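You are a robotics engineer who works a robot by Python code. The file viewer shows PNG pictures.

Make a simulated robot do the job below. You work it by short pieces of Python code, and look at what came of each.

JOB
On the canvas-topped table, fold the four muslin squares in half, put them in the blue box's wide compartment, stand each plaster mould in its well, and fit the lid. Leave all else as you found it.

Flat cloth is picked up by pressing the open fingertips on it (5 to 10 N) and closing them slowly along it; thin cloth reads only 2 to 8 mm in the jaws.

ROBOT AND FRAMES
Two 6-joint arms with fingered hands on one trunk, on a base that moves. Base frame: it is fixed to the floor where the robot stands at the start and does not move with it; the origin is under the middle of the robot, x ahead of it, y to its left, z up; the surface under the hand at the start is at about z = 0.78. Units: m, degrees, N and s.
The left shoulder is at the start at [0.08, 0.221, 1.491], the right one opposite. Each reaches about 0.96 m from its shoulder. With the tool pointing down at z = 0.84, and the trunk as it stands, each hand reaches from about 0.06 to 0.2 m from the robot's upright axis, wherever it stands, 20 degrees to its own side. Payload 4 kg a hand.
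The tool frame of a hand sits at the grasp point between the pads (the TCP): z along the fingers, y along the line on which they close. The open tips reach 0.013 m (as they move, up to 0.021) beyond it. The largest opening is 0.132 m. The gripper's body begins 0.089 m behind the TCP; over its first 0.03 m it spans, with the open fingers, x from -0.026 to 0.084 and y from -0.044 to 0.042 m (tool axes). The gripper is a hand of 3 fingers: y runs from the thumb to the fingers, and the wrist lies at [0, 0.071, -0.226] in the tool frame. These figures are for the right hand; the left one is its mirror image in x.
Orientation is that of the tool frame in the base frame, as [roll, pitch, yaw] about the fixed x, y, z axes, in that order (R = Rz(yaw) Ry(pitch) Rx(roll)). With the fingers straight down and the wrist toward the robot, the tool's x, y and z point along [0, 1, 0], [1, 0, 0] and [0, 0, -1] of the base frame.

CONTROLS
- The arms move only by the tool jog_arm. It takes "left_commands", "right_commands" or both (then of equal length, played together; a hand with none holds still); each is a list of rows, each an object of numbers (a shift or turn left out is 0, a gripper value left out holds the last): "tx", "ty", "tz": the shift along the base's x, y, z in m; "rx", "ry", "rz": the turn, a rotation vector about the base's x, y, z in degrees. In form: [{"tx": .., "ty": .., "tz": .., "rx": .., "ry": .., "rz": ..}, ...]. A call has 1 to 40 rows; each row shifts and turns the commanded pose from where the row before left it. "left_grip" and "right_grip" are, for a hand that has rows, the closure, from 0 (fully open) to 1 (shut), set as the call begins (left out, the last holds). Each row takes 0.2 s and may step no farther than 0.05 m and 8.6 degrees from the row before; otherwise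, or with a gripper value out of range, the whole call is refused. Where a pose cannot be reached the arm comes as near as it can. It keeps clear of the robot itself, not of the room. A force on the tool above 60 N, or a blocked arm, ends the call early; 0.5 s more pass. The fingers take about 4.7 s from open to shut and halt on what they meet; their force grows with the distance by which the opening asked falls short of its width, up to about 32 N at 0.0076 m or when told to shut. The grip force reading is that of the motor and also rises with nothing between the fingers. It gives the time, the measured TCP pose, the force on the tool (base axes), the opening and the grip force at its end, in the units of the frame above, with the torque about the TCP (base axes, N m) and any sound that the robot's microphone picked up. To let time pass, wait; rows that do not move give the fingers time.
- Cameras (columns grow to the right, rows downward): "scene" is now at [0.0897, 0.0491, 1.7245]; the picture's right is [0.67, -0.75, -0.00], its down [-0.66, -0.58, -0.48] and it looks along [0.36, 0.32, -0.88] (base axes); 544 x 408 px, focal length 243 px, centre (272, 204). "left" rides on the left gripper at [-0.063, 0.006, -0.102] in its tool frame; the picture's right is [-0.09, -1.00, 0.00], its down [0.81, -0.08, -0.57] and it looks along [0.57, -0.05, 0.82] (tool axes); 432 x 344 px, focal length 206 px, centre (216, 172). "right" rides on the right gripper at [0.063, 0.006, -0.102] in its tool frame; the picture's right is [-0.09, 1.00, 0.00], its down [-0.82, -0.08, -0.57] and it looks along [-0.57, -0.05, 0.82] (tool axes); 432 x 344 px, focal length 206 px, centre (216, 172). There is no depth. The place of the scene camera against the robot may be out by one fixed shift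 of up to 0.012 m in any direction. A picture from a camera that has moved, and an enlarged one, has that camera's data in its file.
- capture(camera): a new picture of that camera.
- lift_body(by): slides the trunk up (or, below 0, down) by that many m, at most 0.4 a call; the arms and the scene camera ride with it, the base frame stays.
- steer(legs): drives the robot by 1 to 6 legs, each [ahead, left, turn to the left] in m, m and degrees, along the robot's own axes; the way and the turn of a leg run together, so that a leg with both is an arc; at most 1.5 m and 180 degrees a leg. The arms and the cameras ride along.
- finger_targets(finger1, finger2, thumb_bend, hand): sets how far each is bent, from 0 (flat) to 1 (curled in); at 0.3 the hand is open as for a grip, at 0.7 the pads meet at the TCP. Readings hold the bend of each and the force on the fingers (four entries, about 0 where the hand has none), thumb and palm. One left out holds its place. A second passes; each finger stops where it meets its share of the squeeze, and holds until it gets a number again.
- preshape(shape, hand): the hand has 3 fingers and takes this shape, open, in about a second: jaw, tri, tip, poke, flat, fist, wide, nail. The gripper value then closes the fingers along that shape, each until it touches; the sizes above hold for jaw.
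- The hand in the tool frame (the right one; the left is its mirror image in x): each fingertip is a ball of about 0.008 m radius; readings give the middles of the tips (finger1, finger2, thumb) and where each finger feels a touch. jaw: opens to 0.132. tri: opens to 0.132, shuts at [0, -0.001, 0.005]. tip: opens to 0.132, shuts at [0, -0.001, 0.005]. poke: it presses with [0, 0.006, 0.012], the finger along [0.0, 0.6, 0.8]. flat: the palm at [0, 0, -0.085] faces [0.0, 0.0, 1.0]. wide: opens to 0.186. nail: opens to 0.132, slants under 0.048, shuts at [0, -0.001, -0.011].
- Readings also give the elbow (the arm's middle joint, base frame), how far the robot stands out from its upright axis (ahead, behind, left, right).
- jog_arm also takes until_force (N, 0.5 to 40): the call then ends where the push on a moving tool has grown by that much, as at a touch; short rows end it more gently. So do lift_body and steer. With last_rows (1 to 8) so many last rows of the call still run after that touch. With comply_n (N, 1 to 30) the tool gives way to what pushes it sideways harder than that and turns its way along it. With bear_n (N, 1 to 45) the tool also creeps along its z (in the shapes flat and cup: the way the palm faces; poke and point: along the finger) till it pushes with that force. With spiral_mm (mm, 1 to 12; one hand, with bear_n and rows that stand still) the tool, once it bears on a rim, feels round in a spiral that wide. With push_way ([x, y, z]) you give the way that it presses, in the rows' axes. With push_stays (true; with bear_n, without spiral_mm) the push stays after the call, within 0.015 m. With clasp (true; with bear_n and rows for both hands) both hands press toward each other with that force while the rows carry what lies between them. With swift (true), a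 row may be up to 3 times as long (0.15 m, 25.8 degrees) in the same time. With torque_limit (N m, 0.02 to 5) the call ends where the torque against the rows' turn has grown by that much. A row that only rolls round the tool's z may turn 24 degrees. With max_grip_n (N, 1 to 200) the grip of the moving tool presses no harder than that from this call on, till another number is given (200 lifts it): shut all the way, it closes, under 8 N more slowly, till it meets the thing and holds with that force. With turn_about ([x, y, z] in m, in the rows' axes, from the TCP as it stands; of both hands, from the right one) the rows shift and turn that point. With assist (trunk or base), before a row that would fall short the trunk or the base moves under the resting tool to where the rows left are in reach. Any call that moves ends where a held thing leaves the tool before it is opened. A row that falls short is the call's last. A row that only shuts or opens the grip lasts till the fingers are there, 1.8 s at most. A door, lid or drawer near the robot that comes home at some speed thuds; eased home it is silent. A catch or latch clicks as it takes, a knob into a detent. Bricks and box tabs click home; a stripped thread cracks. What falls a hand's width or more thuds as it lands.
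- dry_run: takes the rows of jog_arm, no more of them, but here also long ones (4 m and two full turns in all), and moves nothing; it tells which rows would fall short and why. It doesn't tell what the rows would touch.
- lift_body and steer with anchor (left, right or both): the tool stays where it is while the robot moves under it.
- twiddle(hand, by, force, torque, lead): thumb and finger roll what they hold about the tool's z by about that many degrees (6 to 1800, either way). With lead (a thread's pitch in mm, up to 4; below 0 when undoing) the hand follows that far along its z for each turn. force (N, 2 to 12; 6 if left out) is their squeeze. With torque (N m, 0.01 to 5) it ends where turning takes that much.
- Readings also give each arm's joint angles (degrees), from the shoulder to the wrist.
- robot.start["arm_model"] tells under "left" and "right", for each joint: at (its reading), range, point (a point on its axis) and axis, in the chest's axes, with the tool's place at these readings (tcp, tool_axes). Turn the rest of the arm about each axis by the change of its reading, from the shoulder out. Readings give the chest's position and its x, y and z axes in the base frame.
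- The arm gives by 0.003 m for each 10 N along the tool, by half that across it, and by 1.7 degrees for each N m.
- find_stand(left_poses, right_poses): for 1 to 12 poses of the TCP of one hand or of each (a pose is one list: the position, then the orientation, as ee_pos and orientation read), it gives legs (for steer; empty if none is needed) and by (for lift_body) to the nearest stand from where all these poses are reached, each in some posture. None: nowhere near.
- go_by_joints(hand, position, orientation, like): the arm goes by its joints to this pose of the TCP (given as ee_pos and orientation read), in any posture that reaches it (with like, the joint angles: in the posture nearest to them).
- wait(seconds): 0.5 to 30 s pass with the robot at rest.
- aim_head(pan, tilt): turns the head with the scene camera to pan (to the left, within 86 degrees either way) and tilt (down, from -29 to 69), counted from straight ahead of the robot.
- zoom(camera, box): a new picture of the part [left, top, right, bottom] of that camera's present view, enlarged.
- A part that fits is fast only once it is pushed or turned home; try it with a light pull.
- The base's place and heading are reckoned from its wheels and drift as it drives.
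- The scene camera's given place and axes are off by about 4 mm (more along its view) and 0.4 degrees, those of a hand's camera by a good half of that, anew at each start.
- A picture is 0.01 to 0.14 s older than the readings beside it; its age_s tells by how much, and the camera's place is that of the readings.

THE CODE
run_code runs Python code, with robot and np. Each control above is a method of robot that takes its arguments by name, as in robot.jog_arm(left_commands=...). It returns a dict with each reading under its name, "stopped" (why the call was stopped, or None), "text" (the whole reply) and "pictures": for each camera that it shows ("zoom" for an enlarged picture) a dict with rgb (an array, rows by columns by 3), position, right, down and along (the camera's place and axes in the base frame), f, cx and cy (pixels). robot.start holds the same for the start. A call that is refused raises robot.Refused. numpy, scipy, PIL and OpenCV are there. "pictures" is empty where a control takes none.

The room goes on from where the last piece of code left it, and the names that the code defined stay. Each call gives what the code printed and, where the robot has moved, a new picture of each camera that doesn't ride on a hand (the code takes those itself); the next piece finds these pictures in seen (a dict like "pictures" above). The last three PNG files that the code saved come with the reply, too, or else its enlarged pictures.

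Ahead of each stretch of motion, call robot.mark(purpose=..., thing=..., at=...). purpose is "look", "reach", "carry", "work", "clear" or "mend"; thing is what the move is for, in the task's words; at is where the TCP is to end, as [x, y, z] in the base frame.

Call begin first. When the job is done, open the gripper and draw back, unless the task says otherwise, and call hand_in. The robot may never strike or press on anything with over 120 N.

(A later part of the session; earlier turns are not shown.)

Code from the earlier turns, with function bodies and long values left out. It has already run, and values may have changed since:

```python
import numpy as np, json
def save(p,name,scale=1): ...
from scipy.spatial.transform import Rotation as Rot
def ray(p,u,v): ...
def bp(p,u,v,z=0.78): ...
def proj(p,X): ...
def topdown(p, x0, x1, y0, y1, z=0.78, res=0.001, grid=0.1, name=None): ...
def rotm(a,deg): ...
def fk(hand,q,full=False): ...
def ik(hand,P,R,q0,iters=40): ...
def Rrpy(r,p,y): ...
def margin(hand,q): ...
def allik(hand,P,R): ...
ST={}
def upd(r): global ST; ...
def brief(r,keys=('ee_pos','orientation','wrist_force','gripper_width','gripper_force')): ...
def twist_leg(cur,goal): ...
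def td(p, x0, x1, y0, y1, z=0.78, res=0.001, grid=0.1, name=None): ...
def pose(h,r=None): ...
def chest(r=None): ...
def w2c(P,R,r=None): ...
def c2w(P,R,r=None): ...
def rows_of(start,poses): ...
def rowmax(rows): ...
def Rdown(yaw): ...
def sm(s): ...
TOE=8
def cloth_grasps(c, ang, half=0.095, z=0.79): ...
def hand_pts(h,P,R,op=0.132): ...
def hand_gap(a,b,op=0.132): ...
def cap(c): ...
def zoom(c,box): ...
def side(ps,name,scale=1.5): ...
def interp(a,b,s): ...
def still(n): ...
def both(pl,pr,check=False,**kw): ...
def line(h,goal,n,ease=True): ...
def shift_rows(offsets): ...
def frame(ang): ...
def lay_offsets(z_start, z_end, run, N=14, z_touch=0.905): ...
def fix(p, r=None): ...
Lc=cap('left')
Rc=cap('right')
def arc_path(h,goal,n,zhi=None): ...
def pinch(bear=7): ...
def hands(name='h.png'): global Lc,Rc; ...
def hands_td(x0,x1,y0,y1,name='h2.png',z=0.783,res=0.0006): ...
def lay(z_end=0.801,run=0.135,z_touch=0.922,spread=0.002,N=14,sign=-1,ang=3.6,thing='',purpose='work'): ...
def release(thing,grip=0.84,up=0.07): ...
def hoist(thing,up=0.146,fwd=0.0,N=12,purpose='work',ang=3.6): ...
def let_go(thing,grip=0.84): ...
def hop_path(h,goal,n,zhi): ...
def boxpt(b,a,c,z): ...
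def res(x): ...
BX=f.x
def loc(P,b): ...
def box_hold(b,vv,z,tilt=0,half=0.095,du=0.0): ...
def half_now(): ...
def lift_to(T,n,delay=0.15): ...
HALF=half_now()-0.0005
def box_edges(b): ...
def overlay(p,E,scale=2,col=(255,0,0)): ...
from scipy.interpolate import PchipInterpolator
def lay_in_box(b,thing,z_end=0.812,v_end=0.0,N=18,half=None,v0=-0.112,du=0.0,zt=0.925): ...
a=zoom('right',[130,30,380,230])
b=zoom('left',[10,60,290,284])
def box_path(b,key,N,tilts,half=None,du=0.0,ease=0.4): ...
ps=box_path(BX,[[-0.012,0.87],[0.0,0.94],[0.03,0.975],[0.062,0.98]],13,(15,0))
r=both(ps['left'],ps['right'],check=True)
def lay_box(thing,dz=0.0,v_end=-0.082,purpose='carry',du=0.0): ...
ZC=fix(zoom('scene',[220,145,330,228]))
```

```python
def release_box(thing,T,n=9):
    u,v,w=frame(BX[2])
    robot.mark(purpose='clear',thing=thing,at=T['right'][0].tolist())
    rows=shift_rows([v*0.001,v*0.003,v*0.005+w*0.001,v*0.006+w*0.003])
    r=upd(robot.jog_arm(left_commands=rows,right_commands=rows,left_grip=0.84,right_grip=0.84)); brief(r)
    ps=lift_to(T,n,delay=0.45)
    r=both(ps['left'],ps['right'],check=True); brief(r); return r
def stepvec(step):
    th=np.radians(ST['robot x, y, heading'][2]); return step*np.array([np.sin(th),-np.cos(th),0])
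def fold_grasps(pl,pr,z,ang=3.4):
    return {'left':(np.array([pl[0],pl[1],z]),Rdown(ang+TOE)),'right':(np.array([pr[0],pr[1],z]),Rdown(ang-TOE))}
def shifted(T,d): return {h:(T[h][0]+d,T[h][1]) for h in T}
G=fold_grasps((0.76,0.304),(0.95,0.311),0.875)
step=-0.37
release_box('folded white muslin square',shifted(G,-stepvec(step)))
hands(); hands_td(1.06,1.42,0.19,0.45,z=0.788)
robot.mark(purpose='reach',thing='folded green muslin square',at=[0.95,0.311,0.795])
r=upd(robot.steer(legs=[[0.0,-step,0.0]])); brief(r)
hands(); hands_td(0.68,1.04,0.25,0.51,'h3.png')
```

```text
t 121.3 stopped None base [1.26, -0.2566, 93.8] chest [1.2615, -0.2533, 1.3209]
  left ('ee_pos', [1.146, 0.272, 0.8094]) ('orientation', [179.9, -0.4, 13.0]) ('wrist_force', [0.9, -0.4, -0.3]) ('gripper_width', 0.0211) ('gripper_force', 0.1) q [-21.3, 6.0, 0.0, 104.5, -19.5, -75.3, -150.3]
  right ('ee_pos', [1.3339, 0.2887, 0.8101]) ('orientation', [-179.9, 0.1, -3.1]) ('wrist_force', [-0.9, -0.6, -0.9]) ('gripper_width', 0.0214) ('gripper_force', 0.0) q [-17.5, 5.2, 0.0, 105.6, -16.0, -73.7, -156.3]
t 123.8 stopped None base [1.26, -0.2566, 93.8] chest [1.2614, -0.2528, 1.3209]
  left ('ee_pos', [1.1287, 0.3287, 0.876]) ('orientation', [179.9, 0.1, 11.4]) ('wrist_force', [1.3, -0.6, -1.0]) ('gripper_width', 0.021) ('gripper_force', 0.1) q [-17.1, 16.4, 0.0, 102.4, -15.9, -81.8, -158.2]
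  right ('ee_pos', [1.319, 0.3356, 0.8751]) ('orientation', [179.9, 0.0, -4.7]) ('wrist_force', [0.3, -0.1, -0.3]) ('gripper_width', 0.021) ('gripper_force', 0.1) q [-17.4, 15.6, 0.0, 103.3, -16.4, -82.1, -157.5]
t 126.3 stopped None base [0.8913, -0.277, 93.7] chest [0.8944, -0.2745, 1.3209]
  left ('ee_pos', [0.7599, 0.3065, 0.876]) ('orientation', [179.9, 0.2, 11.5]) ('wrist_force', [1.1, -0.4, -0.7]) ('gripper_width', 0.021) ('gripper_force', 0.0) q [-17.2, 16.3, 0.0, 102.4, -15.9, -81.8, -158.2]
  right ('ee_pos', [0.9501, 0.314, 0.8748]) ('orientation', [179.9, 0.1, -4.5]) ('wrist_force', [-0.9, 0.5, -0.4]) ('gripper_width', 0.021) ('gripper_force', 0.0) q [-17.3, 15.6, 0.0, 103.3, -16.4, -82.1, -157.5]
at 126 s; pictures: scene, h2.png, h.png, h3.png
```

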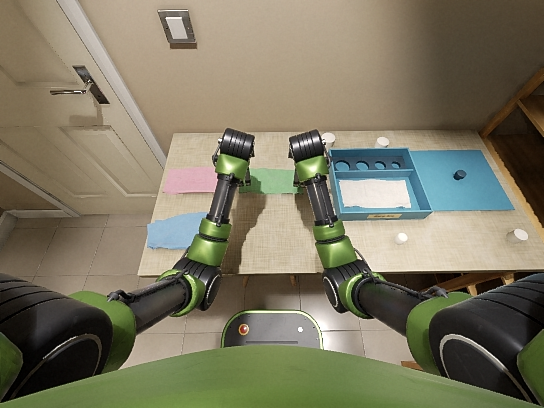

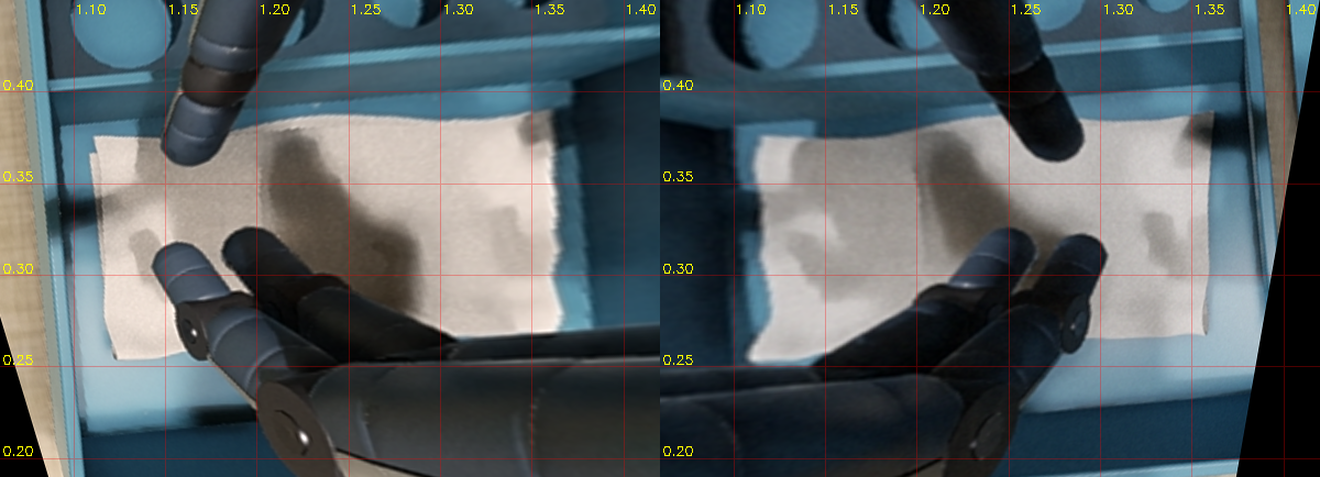

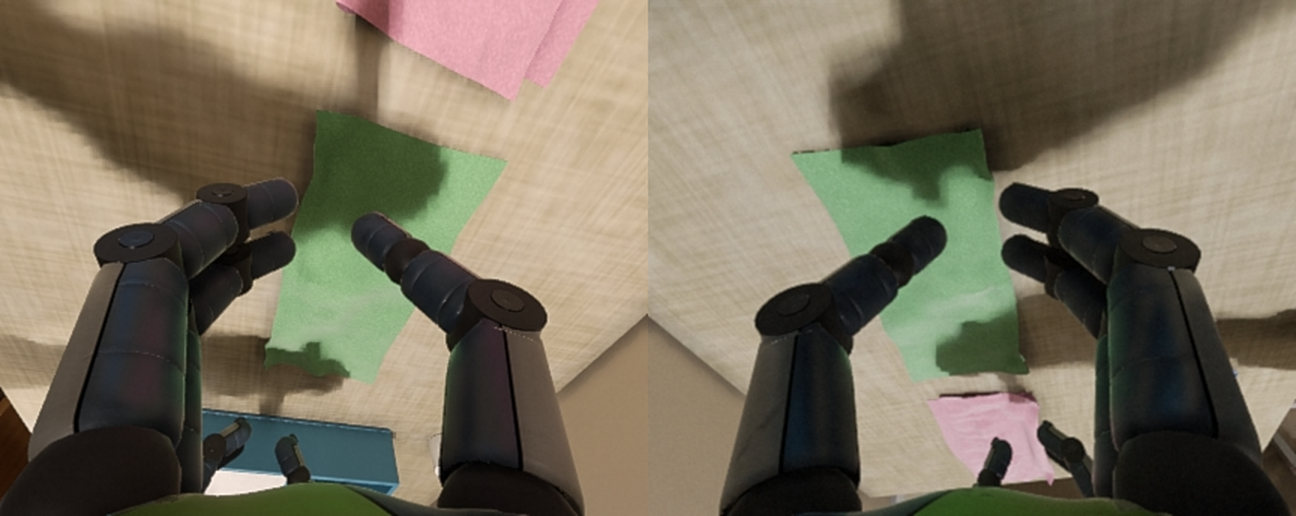

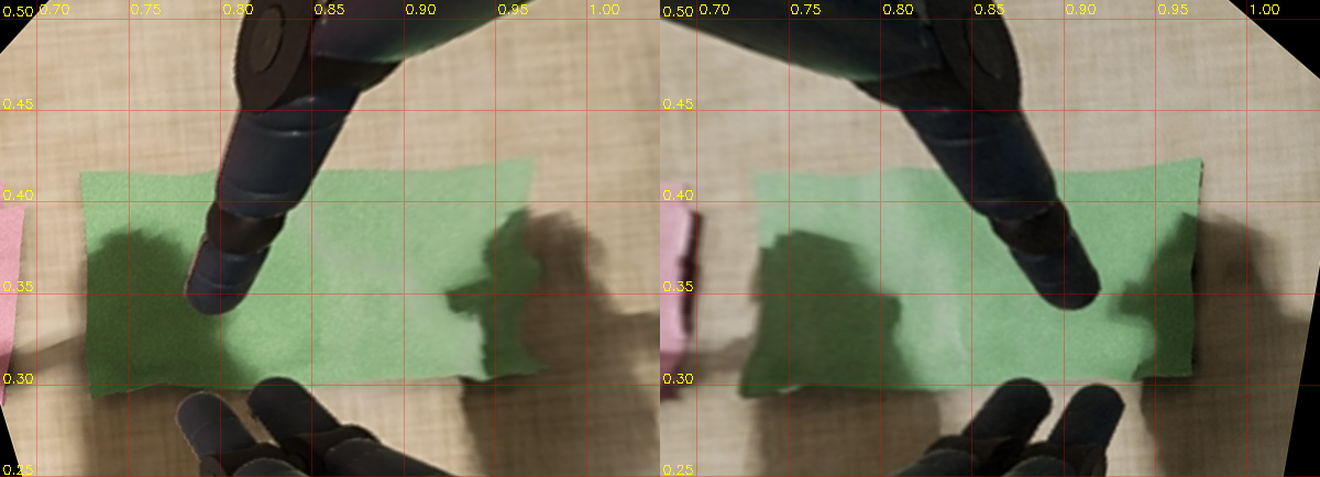

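```python
def take_fold(thing,pl,pr,step,ang=3.4,n=14):
    global HALF
    G=fold_grasps(pl,pr,0.800,ang)
    robot.mark(purpose='reach',thing=thing,at=G['right'][0].tolist())
    r=both(line('left',G['left'],5),line('right',G['right'],5),check=True); brief(r)
    hands('h0.png')
    pinch(bear=6)
    hands('h1.png')
def raise_fold(thing,step,n=14,delay=0.1):
    global HALF
    HALF=half_now()-0.0007
    T=shifted(box_hold(BX,0.062,0.985,half=HALF),-stepvec(step))
    robot.mark(purpose='carry',thing=thing,at=box_hold(BX,-0.082,0.81)['right'][0].tolist())
    ps=lift_to(T,n,delay=delay)
    r=both(ps['left'],ps['right'],check=True); brief(r)
    hands()
take_fold('folded green muslin square',(0.755,0.304),(0.945,0.310),0.36)
raise_fold('folded green muslin square',0.36)
```

```text
t 128.5 stopped None base [0.8908, -0.277, 93.7] chest [0.8914, -0.2748, 1.3209]
  left ('ee_pos', [0.7536, 0.3035, 0.8007]) ('orientation', [179.9, 0.1, 11.5]) ('wrist_force', [1.0, -1.2, -0.5]) ('gripper_width', 0.021) ('gripper_force', 0.0) q [-16.7, 12.6, 0.0, 94.6, -16.5, -70.5, -155.2]
  right ('ee_pos', [0.9431, 0.3099, 0.8]) ('orientation', [179.9, 0.0, -4.5]) ('wrist_force', [0.0, 0.3, 0.1]) ('gripper_width', 0.021) ('gripper_force', 0.2) q [-18.1, 12.1, 0.0, 95.1, -17.6, -71.1, -153.3]
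t 129.7 stopped None base [0.8908, -0.277, 93.7] chest [0.8915, -0.2764, 1.3212]
  left ('ee_pos', [0.7537, 0.3039, 0.7951]) ('orientation', [-179.7, 0.1, 11.6]) ('wrist_force', [1.2, -0.5, 6.7]) ('gripper_width', 0.0214) ('gripper_force', 0.1) q [-16.8, 12.4, 0.0, 93.6, -16.7, -69.2, -154.8]
  right ('ee_pos', [0.943, 0.3103, 0.7946]) ('orientation', [-179.7, 0.0, -4.5]) ('wrist_force', [-0.4, 0.9, 6.6]) ('gripper_width', 0.0217) ('gripper_force', 0.0) q [-18.1, 11.9, 0.0, 94.2, -17.9, -69.7, -152.9]
t 132.3 stopped None base [0.8908, -0.277, 93.7] chest [0.8914, -0.2766, 1.3211]
  left ('ee_pos', [0.754, 0.304, 0.7932]) ('orientation', [-179.9, 0.0, 11.5]) ('wrist_force', [3.3, 0.2, 5.5]) ('gripper_width', 0.0028) ('gripper_force', 32.3) q [-16.7, 12.5, 0.0, 93.3, -16.6, -69.0, -154.7]
  right ('ee_pos', [0.9414, 0.3102, 0.7939]) ('orientation', [-179.8, 0.1, -4.5]) ('wrist_force', [-2.3, -1.0, 7.4]) ('gripper_width', 0.0) ('gripper_force', 32.1) q [-18.2, 12.0, 0.0, 93.9, -17.8, -69.7, -152.8]
[[-0.0115, 0.0002, 0.0039], [0.0123, -0.0007, 0.0026], [0.0005, -0.0123, 0.0018]] [[0.0122, 0.0041, 0.0047], [-0.0125, 0.0031, 0.0048], [0.0002, -0.007, 0.0027]]
t 135.5 stopped None base [0.8908, -0.277, 93.7] chest [0.8915, -0.2734, 1.3209]
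  left ('ee_pos', [0.7758, 0.3867, 0.9821]) ('orientation', [179.7, -0.1, 12.4]) ('wrist_force', [3.4, -0.5, -1.0]) ('gripper_width', 0.0028) ('gripper_force', 32.3) q [-17.1, 34.9, 0.0, 92.1, -16.1, -89.9, -159.6]
  right ('ee_pos', [0.9628, 0.4035, 0.9818]) ('orientation', [179.9, -0.3, -3.3]) ('wrist_force', [-3.4, -0.8, -0.1]) ('gripper_width', 0.0) ('gripper_force', 31.9) q [-12.4, 33.8, 0.0, 93.9, -12.7, -89.4, -164.9]
at 136 s; pictures: scene, h0.png, h1.png, h.png
```

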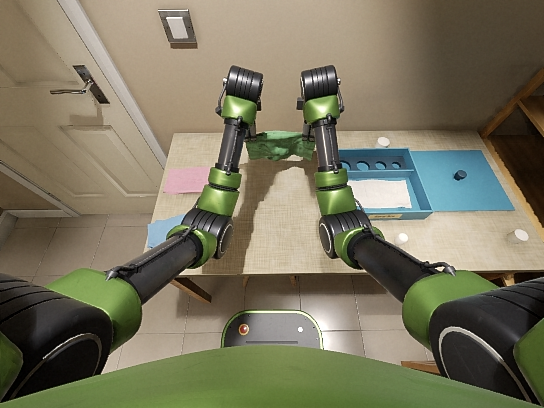

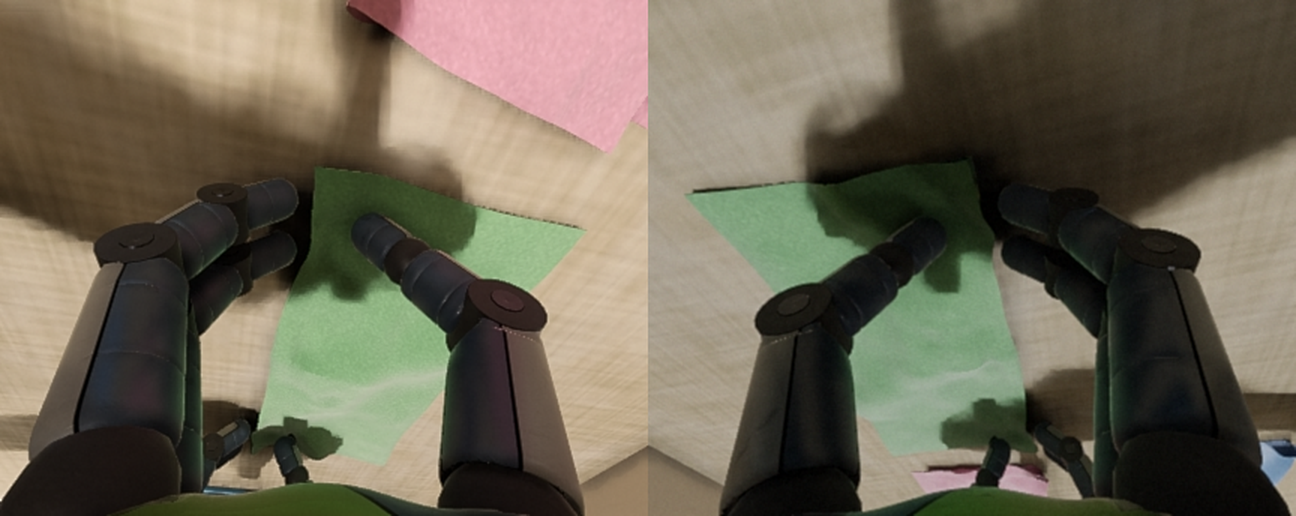

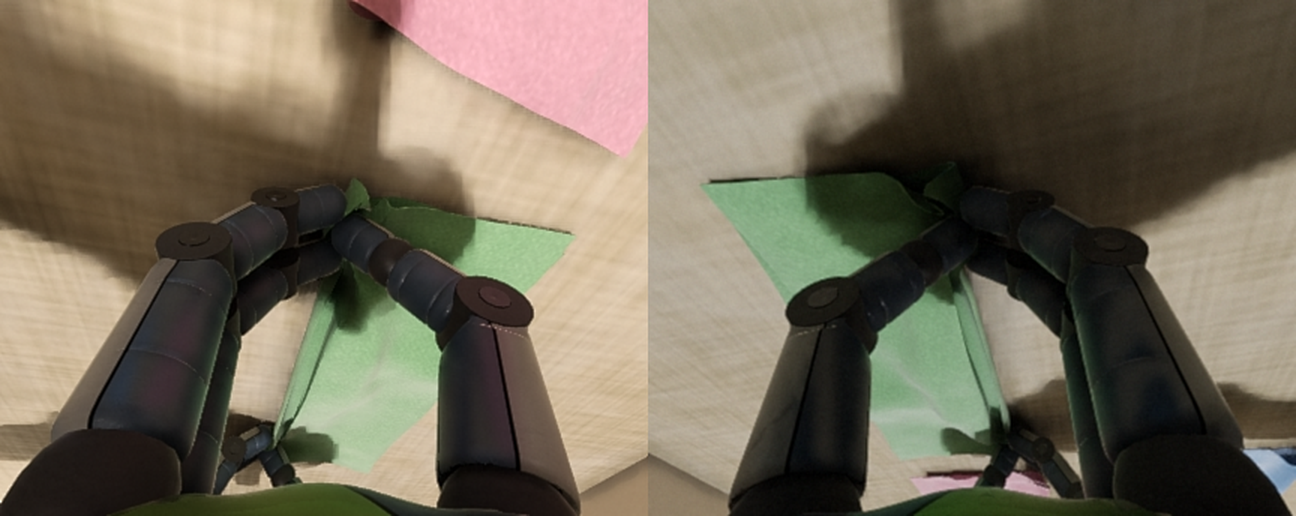

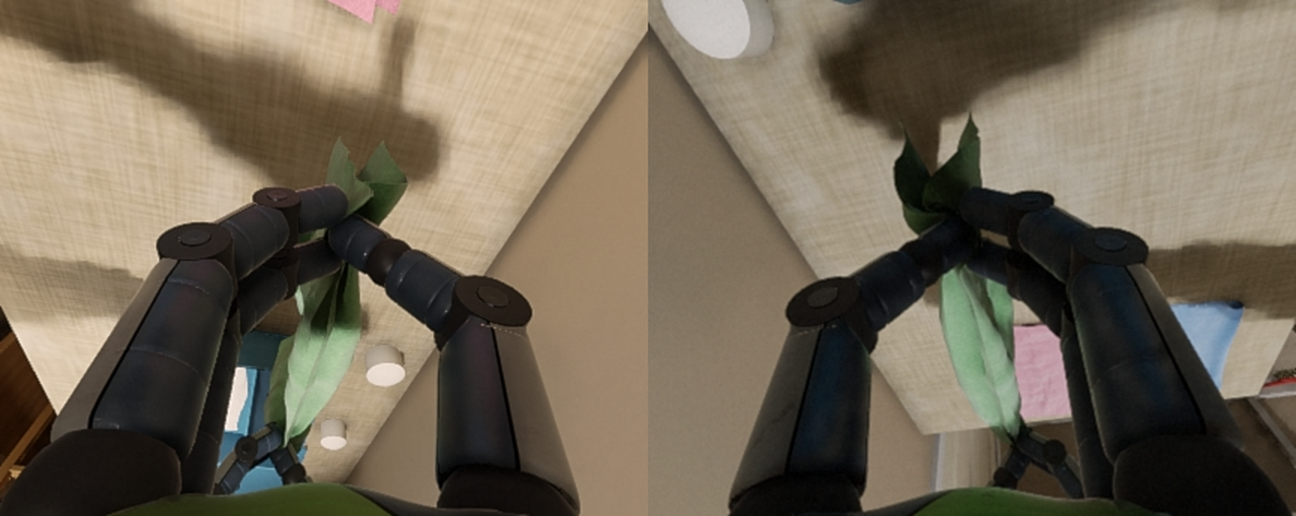

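```python
r=upd(robot.steer(legs=[[0.0,-0.36,0.0]])); brief(r)
hands()
side([overlay(Lc,box_edges(BX)),overlay(Rc,box_edges(BX))],'o.png',1)
```

```text
t 139.1 stopped None base [1.2585, -0.254, 94.1] chest [1.2586, -0.2495, 1.3209]
  left ('ee_pos', [1.1426, 0.4107, 0.9822]) ('orientation', [179.7, -0.1, 12.8]) ('wrist_force', [3.8, -0.1, 0.0]) ('gripper_width', 0.0028) ('gripper_force', 32.4) q [-17.1, 35.0, 0.0, 91.9, -16.3, -90.0, -159.2]
  right ('ee_pos', [1.3293, 0.4276, 0.9816]) ('orientation', [179.9, -0.3, -3.3]) ('wrist_force', [-2.8, -0.4, -0.7]) ('gripper_width', 0.0) ('gripper_force', 31.6) q [-12.4, 33.8, 0.0, 93.9, -12.7, -89.3, -164.9]
at 139 s; pictures: scene, h.png, o.png
```

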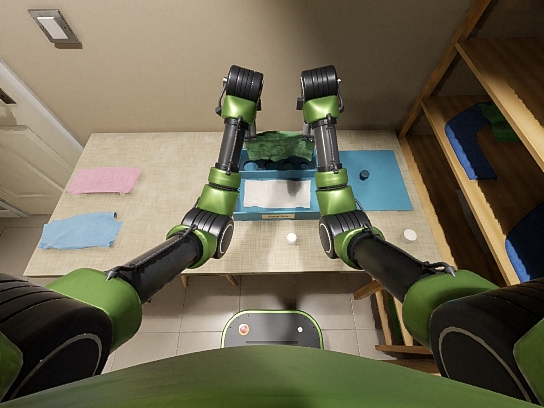

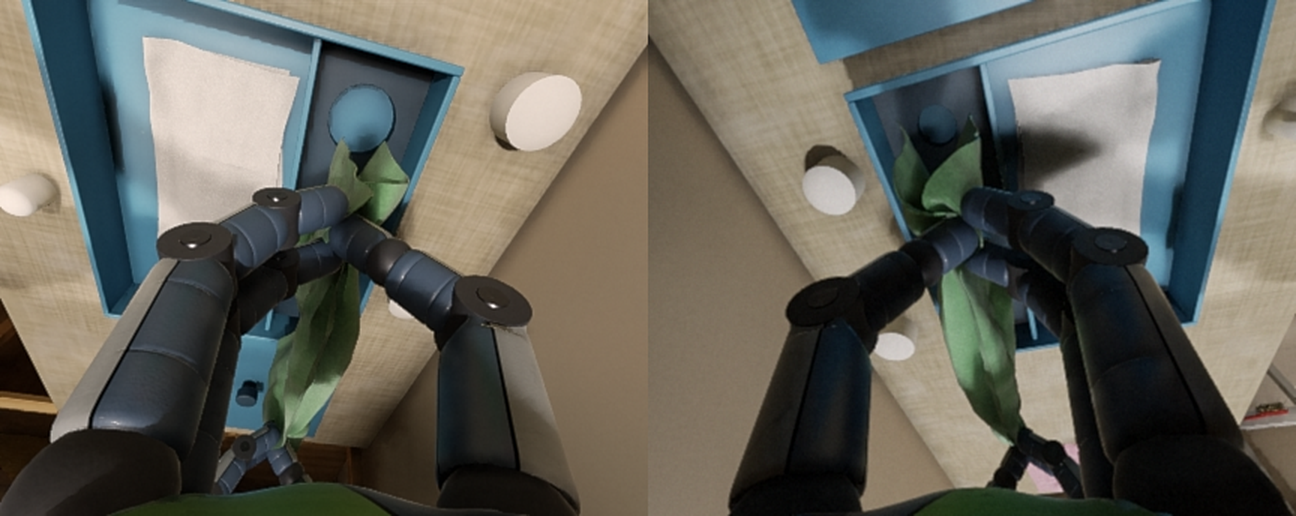

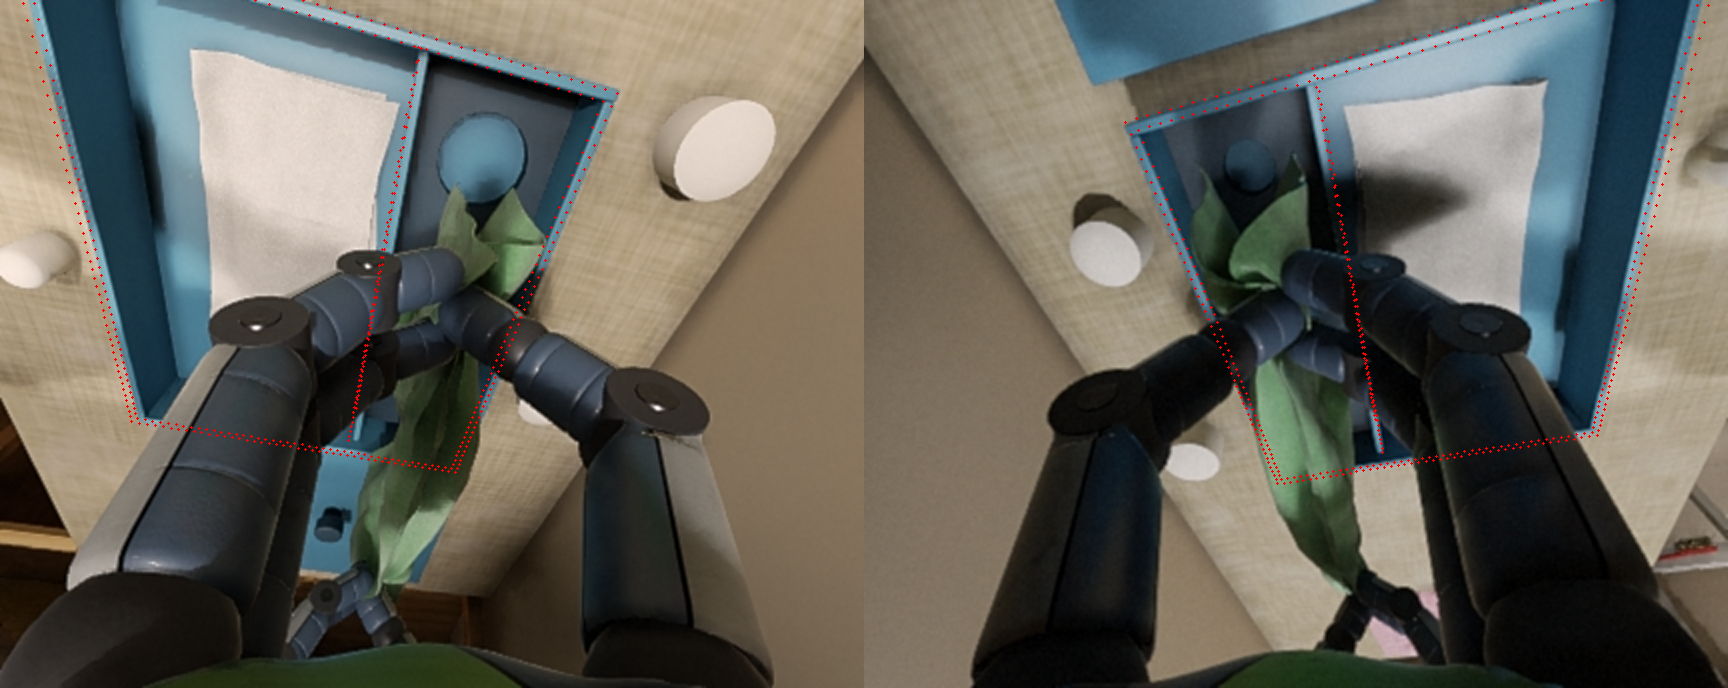

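```python
BX[1]+=0.002
HALF=half_now()-0.0012
lay_box('folded green muslin square',dz=0.004,v_end=-0.083)
hands(); hands_td(1.06,1.42,0.19,0.45,z=0.790)
ZC=fix(zoom('scene',[220,145,330,228])); save(ZC,'z.png',1.5)
```

```text
t 144.0 stopped None base [1.2585, -0.254, 94.1] chest [1.2578, -0.2514, 1.3209]
  left ('ee_pos', [1.1471, 0.2675, 0.8117]) ('orientation', [179.7, -0.2, 12.9]) ('wrist_force', [1.3, -0.4, -0.4]) ('gripper_width', 0.0026) ('gripper_force', 32.4) q [-22.4, 5.7, 0.0, 105.3, -20.0, -76.3, -149.8]
  right ('ee_pos', [1.3312, 0.283, 0.8114]) ('orientation', [179.9, 0.1, -3.3]) ('wrist_force', [-0.8, 0.5, 0.3]) ('gripper_width', 0.0) ('gripper_force', 31.8) q [-17.6, 4.1, 0.0, 107.1, -16.1, -74.4, -156.1]
at 144 s; pictures: scene, h.png, h2.png, z.png
```

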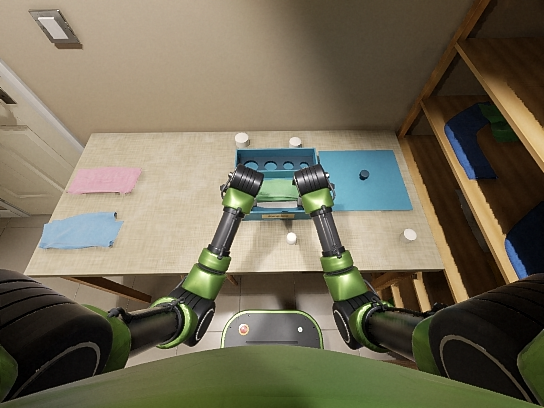

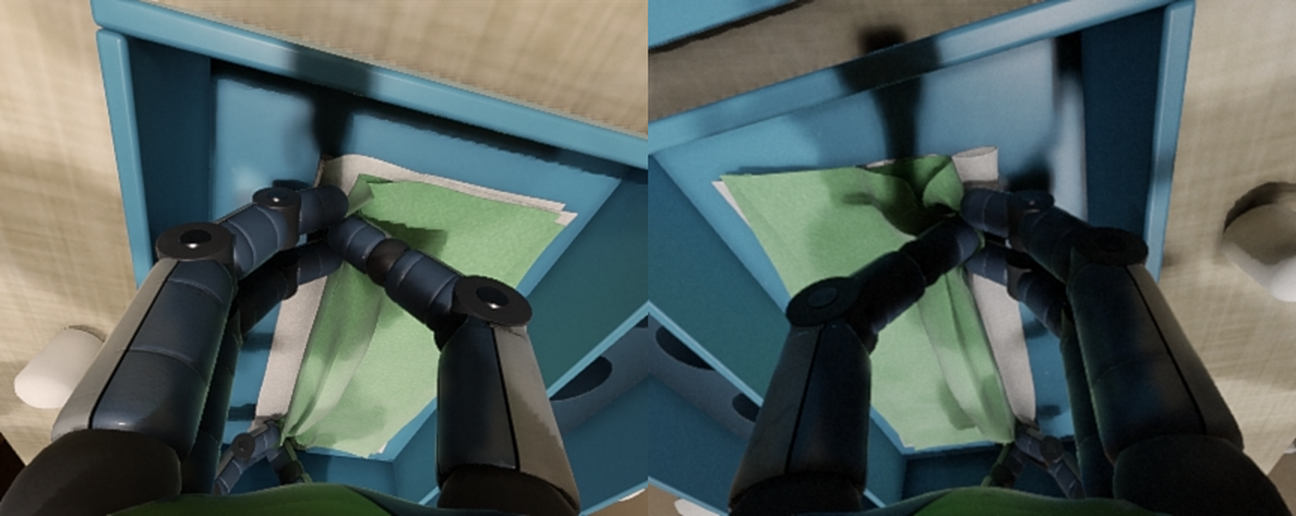

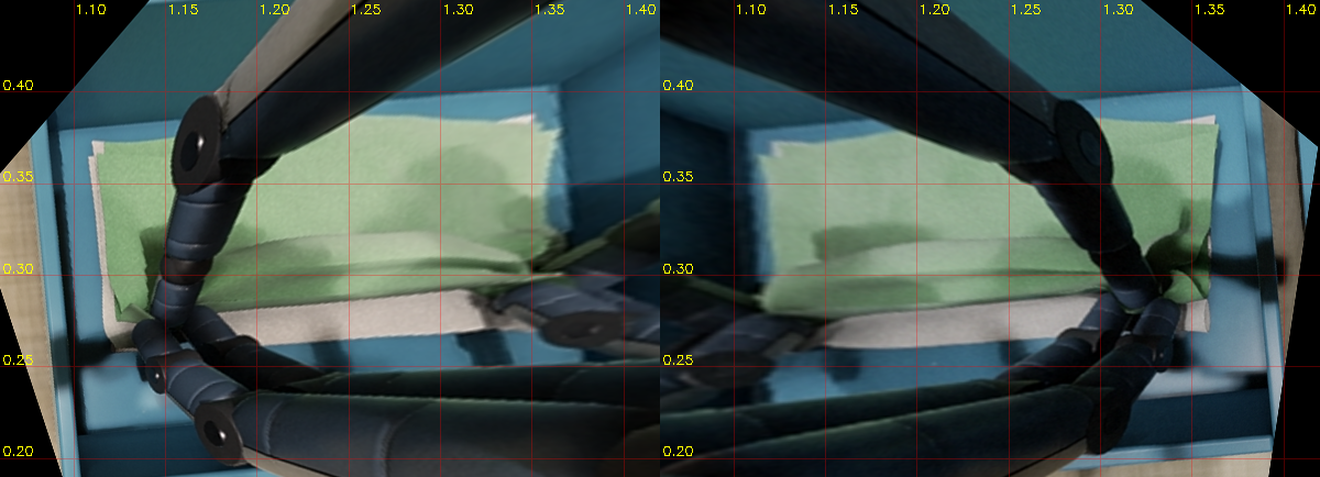

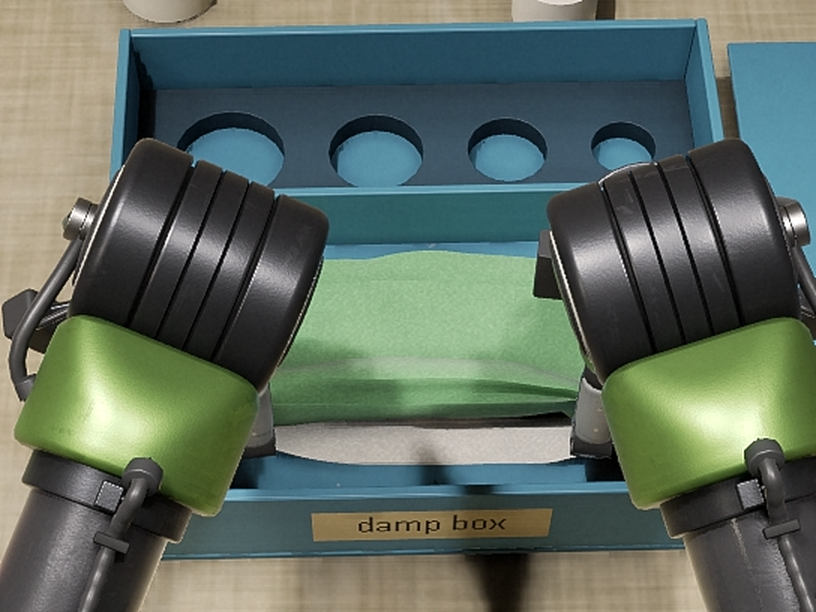

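```python
G=fold_grasps((0.472,0.281),(0.662,0.296),0.875,ang=4.0)
step=-0.665
release_box('folded green muslin square',shifted(G,-stepvec(step)))
hands(); hands_td(1.06,1.42,0.19,0.45,z=0.79)
robot.mark(purpose='reach',thing='folded pink muslin square',at=[0.662,0.296,0.795])
r=upd(robot.steer(legs=[[0.0,-step,0.0]])); brief(r); print(r['text'][-40:])
hands(); hands_td(0.39,0.75,0.22,0.48,'h3.png')
```

```text
t 145.4 stopped None base [1.2585, -0.254, 94.1] chest [1.2578, -0.2513, 1.3209]
  left ('ee_pos', [1.1461, 0.2738, 0.8138]) ('orientation', [179.7, -0.1, 12.9]) ('wrist_force', [0.6, -0.5, -0.5]) ('gripper_width', 0.0224) ('gripper_force', 0.0) q [-22.0, 6.6, 0.0, 104.5, -19.8, -76.4, -150.2]
  right ('ee_pos', [1.3308, 0.2895, 0.814]) ('orientation', [179.9, 0.1, -3.3]) ('wrist_force', [-0.5, -0.6, -0.1]) ('gripper_width', 0.0222) ('gripper_force', 0.1) q [-17.3, 5.2, 0.0, 106.3, -15.9, -74.6, -156.4]
t 147.8 stopped None base [1.2585, -0.254, 94.1] chest [1.2577, -0.2507, 1.3209]
  left ('ee_pos', [1.1349, 0.3281, 0.875]) ('orientation', [-179.8, 0.2, 12.0]) ('wrist_force', [1.4, -0.6, -0.4]) ('gripper_width', 0.0224) ('gripper_force', 0.0) q [-18.8, 16.3, 0.0, 102.2, -17.4, -81.9, -156.4]
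  right ('ee_pos', [1.3255, 0.3438, 0.8748]) ('orientation', [180.0, -0.2, -3.7]) ('wrist_force', [-0.5, -0.4, -0.5]) ('gripper_width', 0.0222) ('gripper_force', 0.0) q [-15.7, 15.7, 0.0, 103.1, -15.1, -81.4, -159.7]
t 151.7 stopped None base [0.5918, -0.2992, 94.0] chest [0.5937, -0.2951, 1.3209]
  left ('ee_pos', [0.4684, 0.2831, 0.8749]) ('orientation', [-179.8, 0.3, 12.2]) ('wrist_force', [1.5, -0.7, -0.6]) ('gripper_width', 0.0224) ('gripper_force', 0.0) q [-18.8, 16.3, 0.0, 102.3, -17.4, -81.8, -156.4]
  right ('ee_pos', [0.6591, 0.2993, 0.8748]) ('orientation', [180.0, -0.2, -3.5]) ('wrist_force', [-0.3, 0.4, -0.2]) ('gripper_width', 0.0222) ('gripper_force', 0.1) q [-15.7, 15.7, 0.0, 103.2, -15.1, -81.4, -159.7]
.0026, 1.0]]
head pan, tilt: [0.0, 60.0]
at 152 s; pictures: scene, h2.png, h.png, h3.png
```

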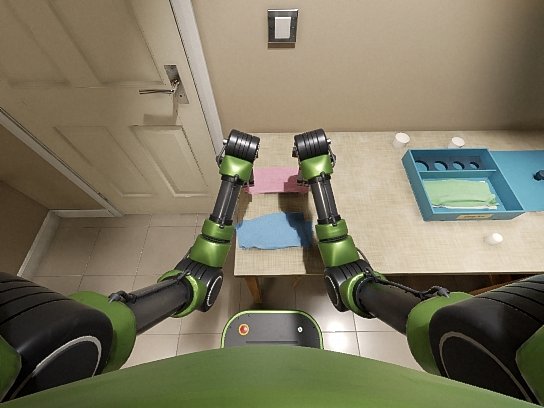

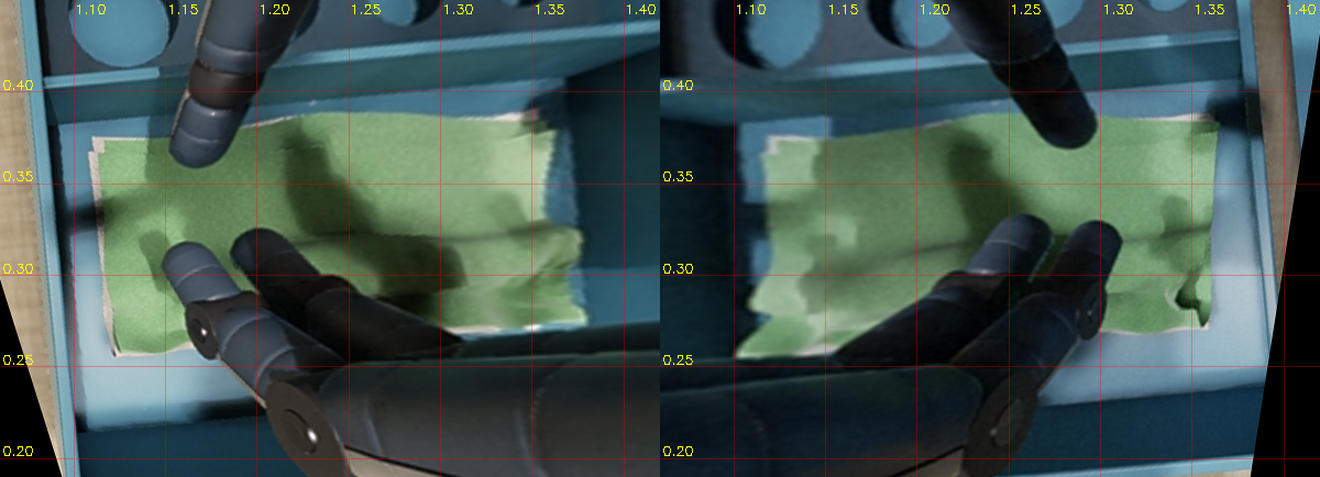

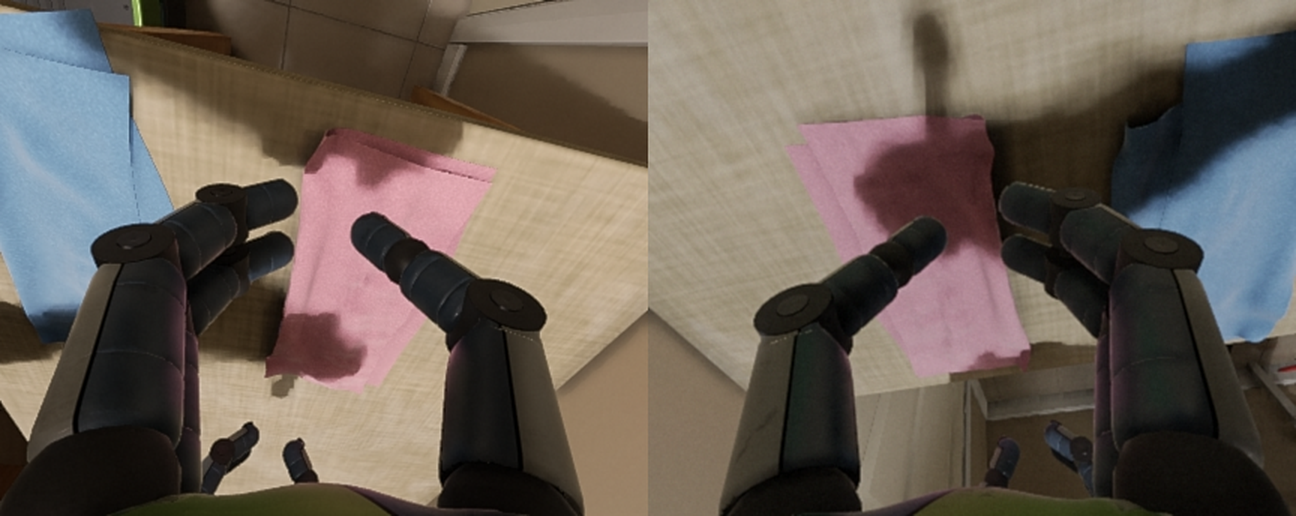

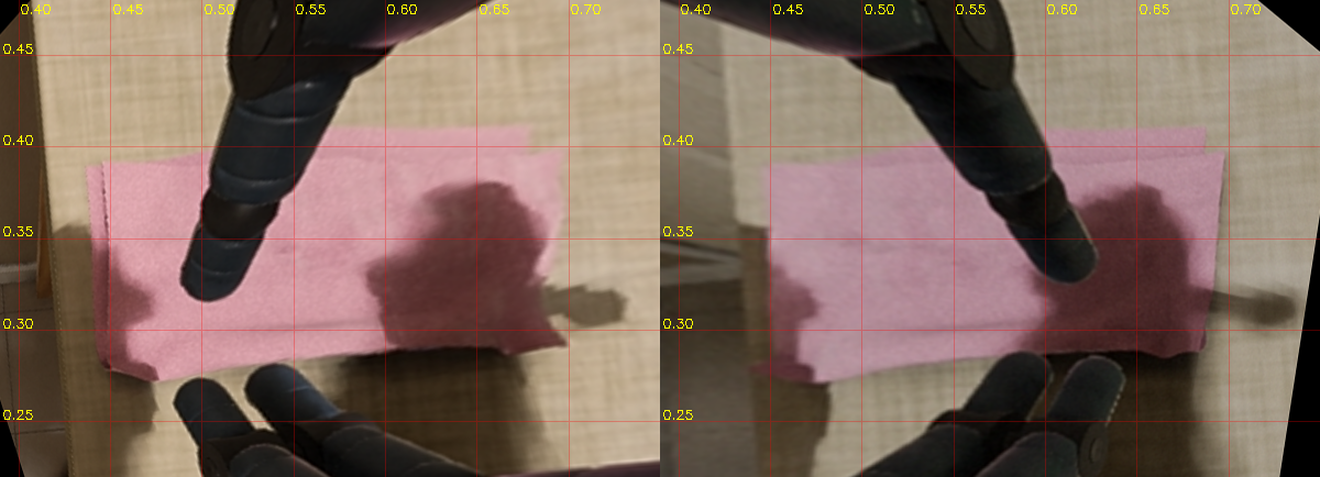

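```python
take_fold('folded pink muslin square',(0.473,0.279),(0.660,0.291),0.665,ang=4.0)
raise_fold('folded pink muslin square',0.66)
```

```text
t 153.3 stopped None base [0.5915, -0.2991, 94.0] chest [0.5922, -0.2953, 1.3209]
  left ('ee_pos', [0.4719, 0.279, 0.7999]) ('orientation', [179.9, -0.2, 12.2]) ('wrist_force', [0.7, -0.9, 0.4]) ('gripper_width', 0.0224) ('gripper_force', 0.0) q [-19.2, 12.7, 0.0, 94.2, -18.1, -71.1, -152.2]
  right ('ee_pos', [0.6592, 0.2907, 0.8003]) ('orientation', [-180.0, -0.3, -3.9]) ('wrist_force', [-0.2, -0.1, 0.3]) ('gripper_width', 0.0222) ('gripper_force', 0.1) q [-16.0, 11.3, 0.0, 96.2, -16.3, -70.7, -155.8]
t 154.7 stopped None base [0.5916, -0.2991, 94.0] chest [0.5923, -0.2968, 1.3211]
  left ('ee_pos', [0.4719, 0.2794, 0.7951]) ('orientation', [-179.6, -0.2, 12.3]) ('wrist_force', [-0.1, 0.0, 5.5]) ('gripper_width', 0.023) ('gripper_force', 0.1) q [-19.3, 12.6, 0.0, 93.4, -18.4, -69.8, -151.8]
  right ('ee_pos', [0.6592, 0.2916, 0.7945]) ('orientation', [-179.5, -0.2, -3.9]) ('wrist_force', [0.9, 0.2, 7.6]) ('gripper_width', 0.0218) ('gripper_force', 0.1) q [-16.0, 11.1, 0.0, 95.3, -16.5, -69.2, -155.4]
t 157.0 stopped None base [0.5916, -0.2991, 94.0] chest [0.5922, -0.296, 1.3209]
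  left ('ee_pos', [0.473, 0.279, 0.7942]) ('orientation', [-179.9, -0.3, 12.2]) ('wrist_force', [3.3, 0.2, 2.9]) ('gripper_width', 0.0) ('gripper_force', 31.5) q [-19.3, 12.6, 0.0, 93.4, -18.2, -70.0, -151.8]
  right ('ee_pos', [0.6582, 0.2922, 0.7943]) ('orientation', [-179.7, -0.2, -3.8]) ('wrist_force', [-2.7, 1.2, 5.2]) ('gripper_width', 0.0) ('gripper_force', 32.0) q [-16.0, 11.2, 0.0, 95.2, -16.4, -69.3, -155.5]
[[-0.0121, 0.0027, 0.0055], [0.0114, 0.0001, 0.003], [0.0003, -0.0063, 0.0018]] [[0.0116, -0.0023, 0.0016], [-0.012, 0.0004, 0.0039], [-0.0004, -0.0084, 0.001]]
t 160.2 stopped None base [0.5916, -0.2991, 94.0] chest [0.5922, -0.294, 1.3209]
  left ('ee_pos', [0.4771, 0.3668, 0.9825]) ('orientation', [179.9, 0.3, 12.7]) ('wrist_force', [3.7, -0.7, -0.4]) ('gripper_width', 0.0) ('gripper_force', 31.8) q [-17.6, 35.2, 0.0, 91.6, -16.7, -89.8, -159.4]
  right ('ee_pos', [0.6618, 0.3811, 0.982]) ('orientation', [179.9, 0.0, -3.4]) ('wrist_force', [-2.5, -0.5, -0.8]) ('gripper_width', 0.0) ('gripper_force', 32.1) q [-12.3, 33.5, 0.0, 94.6, -12.6, -89.6, -164.6]
at 161 s; pictures: scene, h0.png, h1.png, h.png
```

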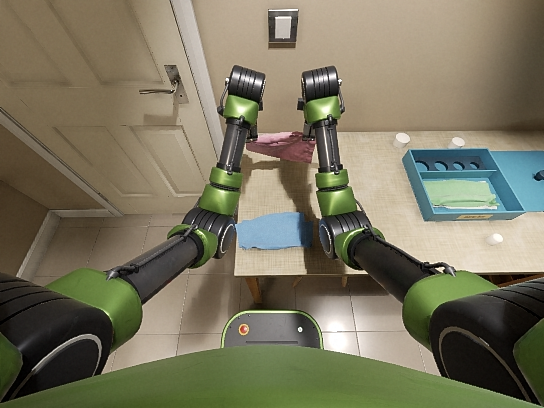

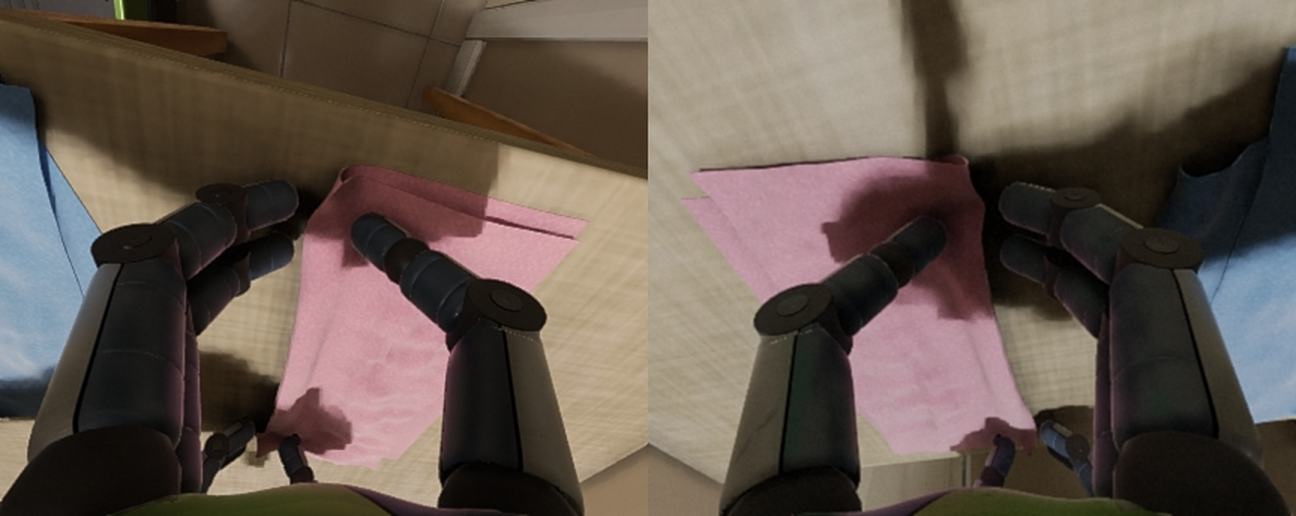

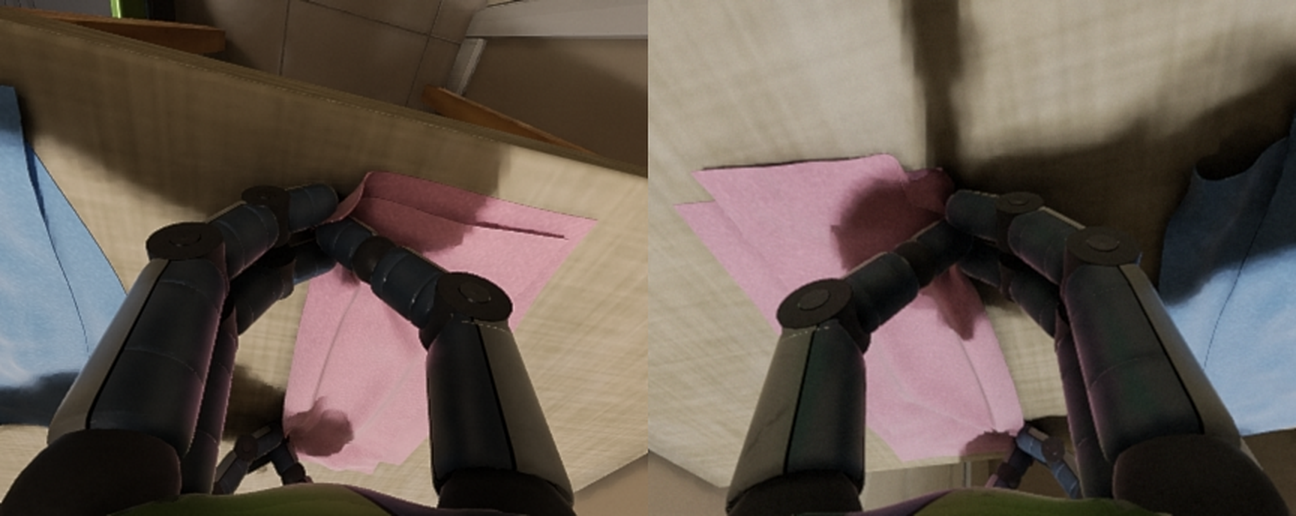

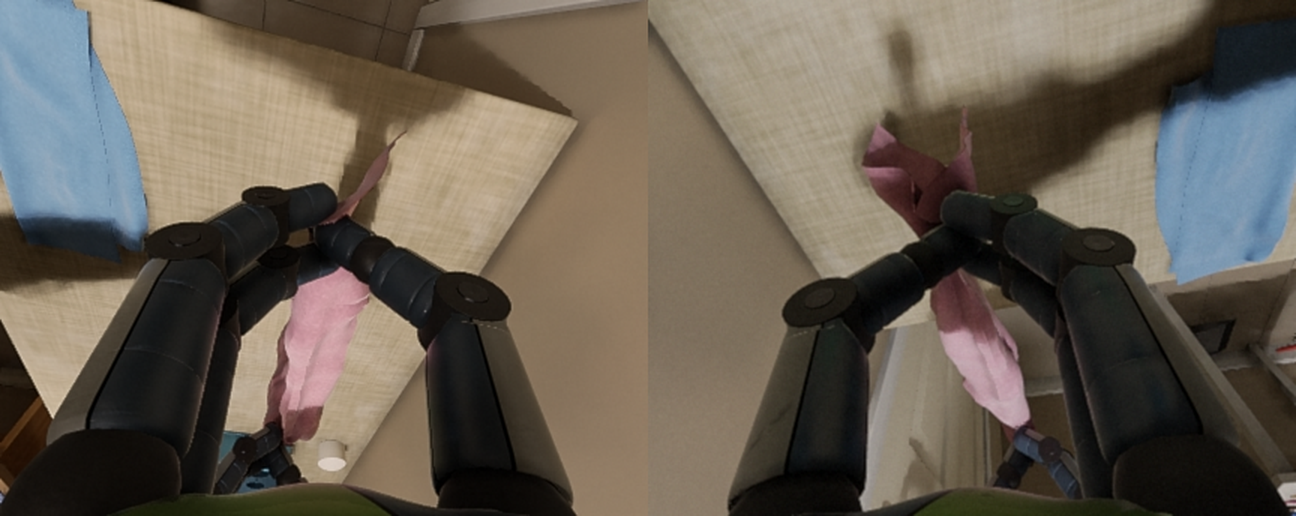

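```python
ZC=fix(zoom('scene',[232,112,328,184])); save(ZC,'z.png',2)
a=zoom('left',[150,60,330,320]); b=zoom('right',[110,50,290,310]); side([a,b],'h.png',1.5)
```

```text
at 161 s; pictures: z.png, h.png
```

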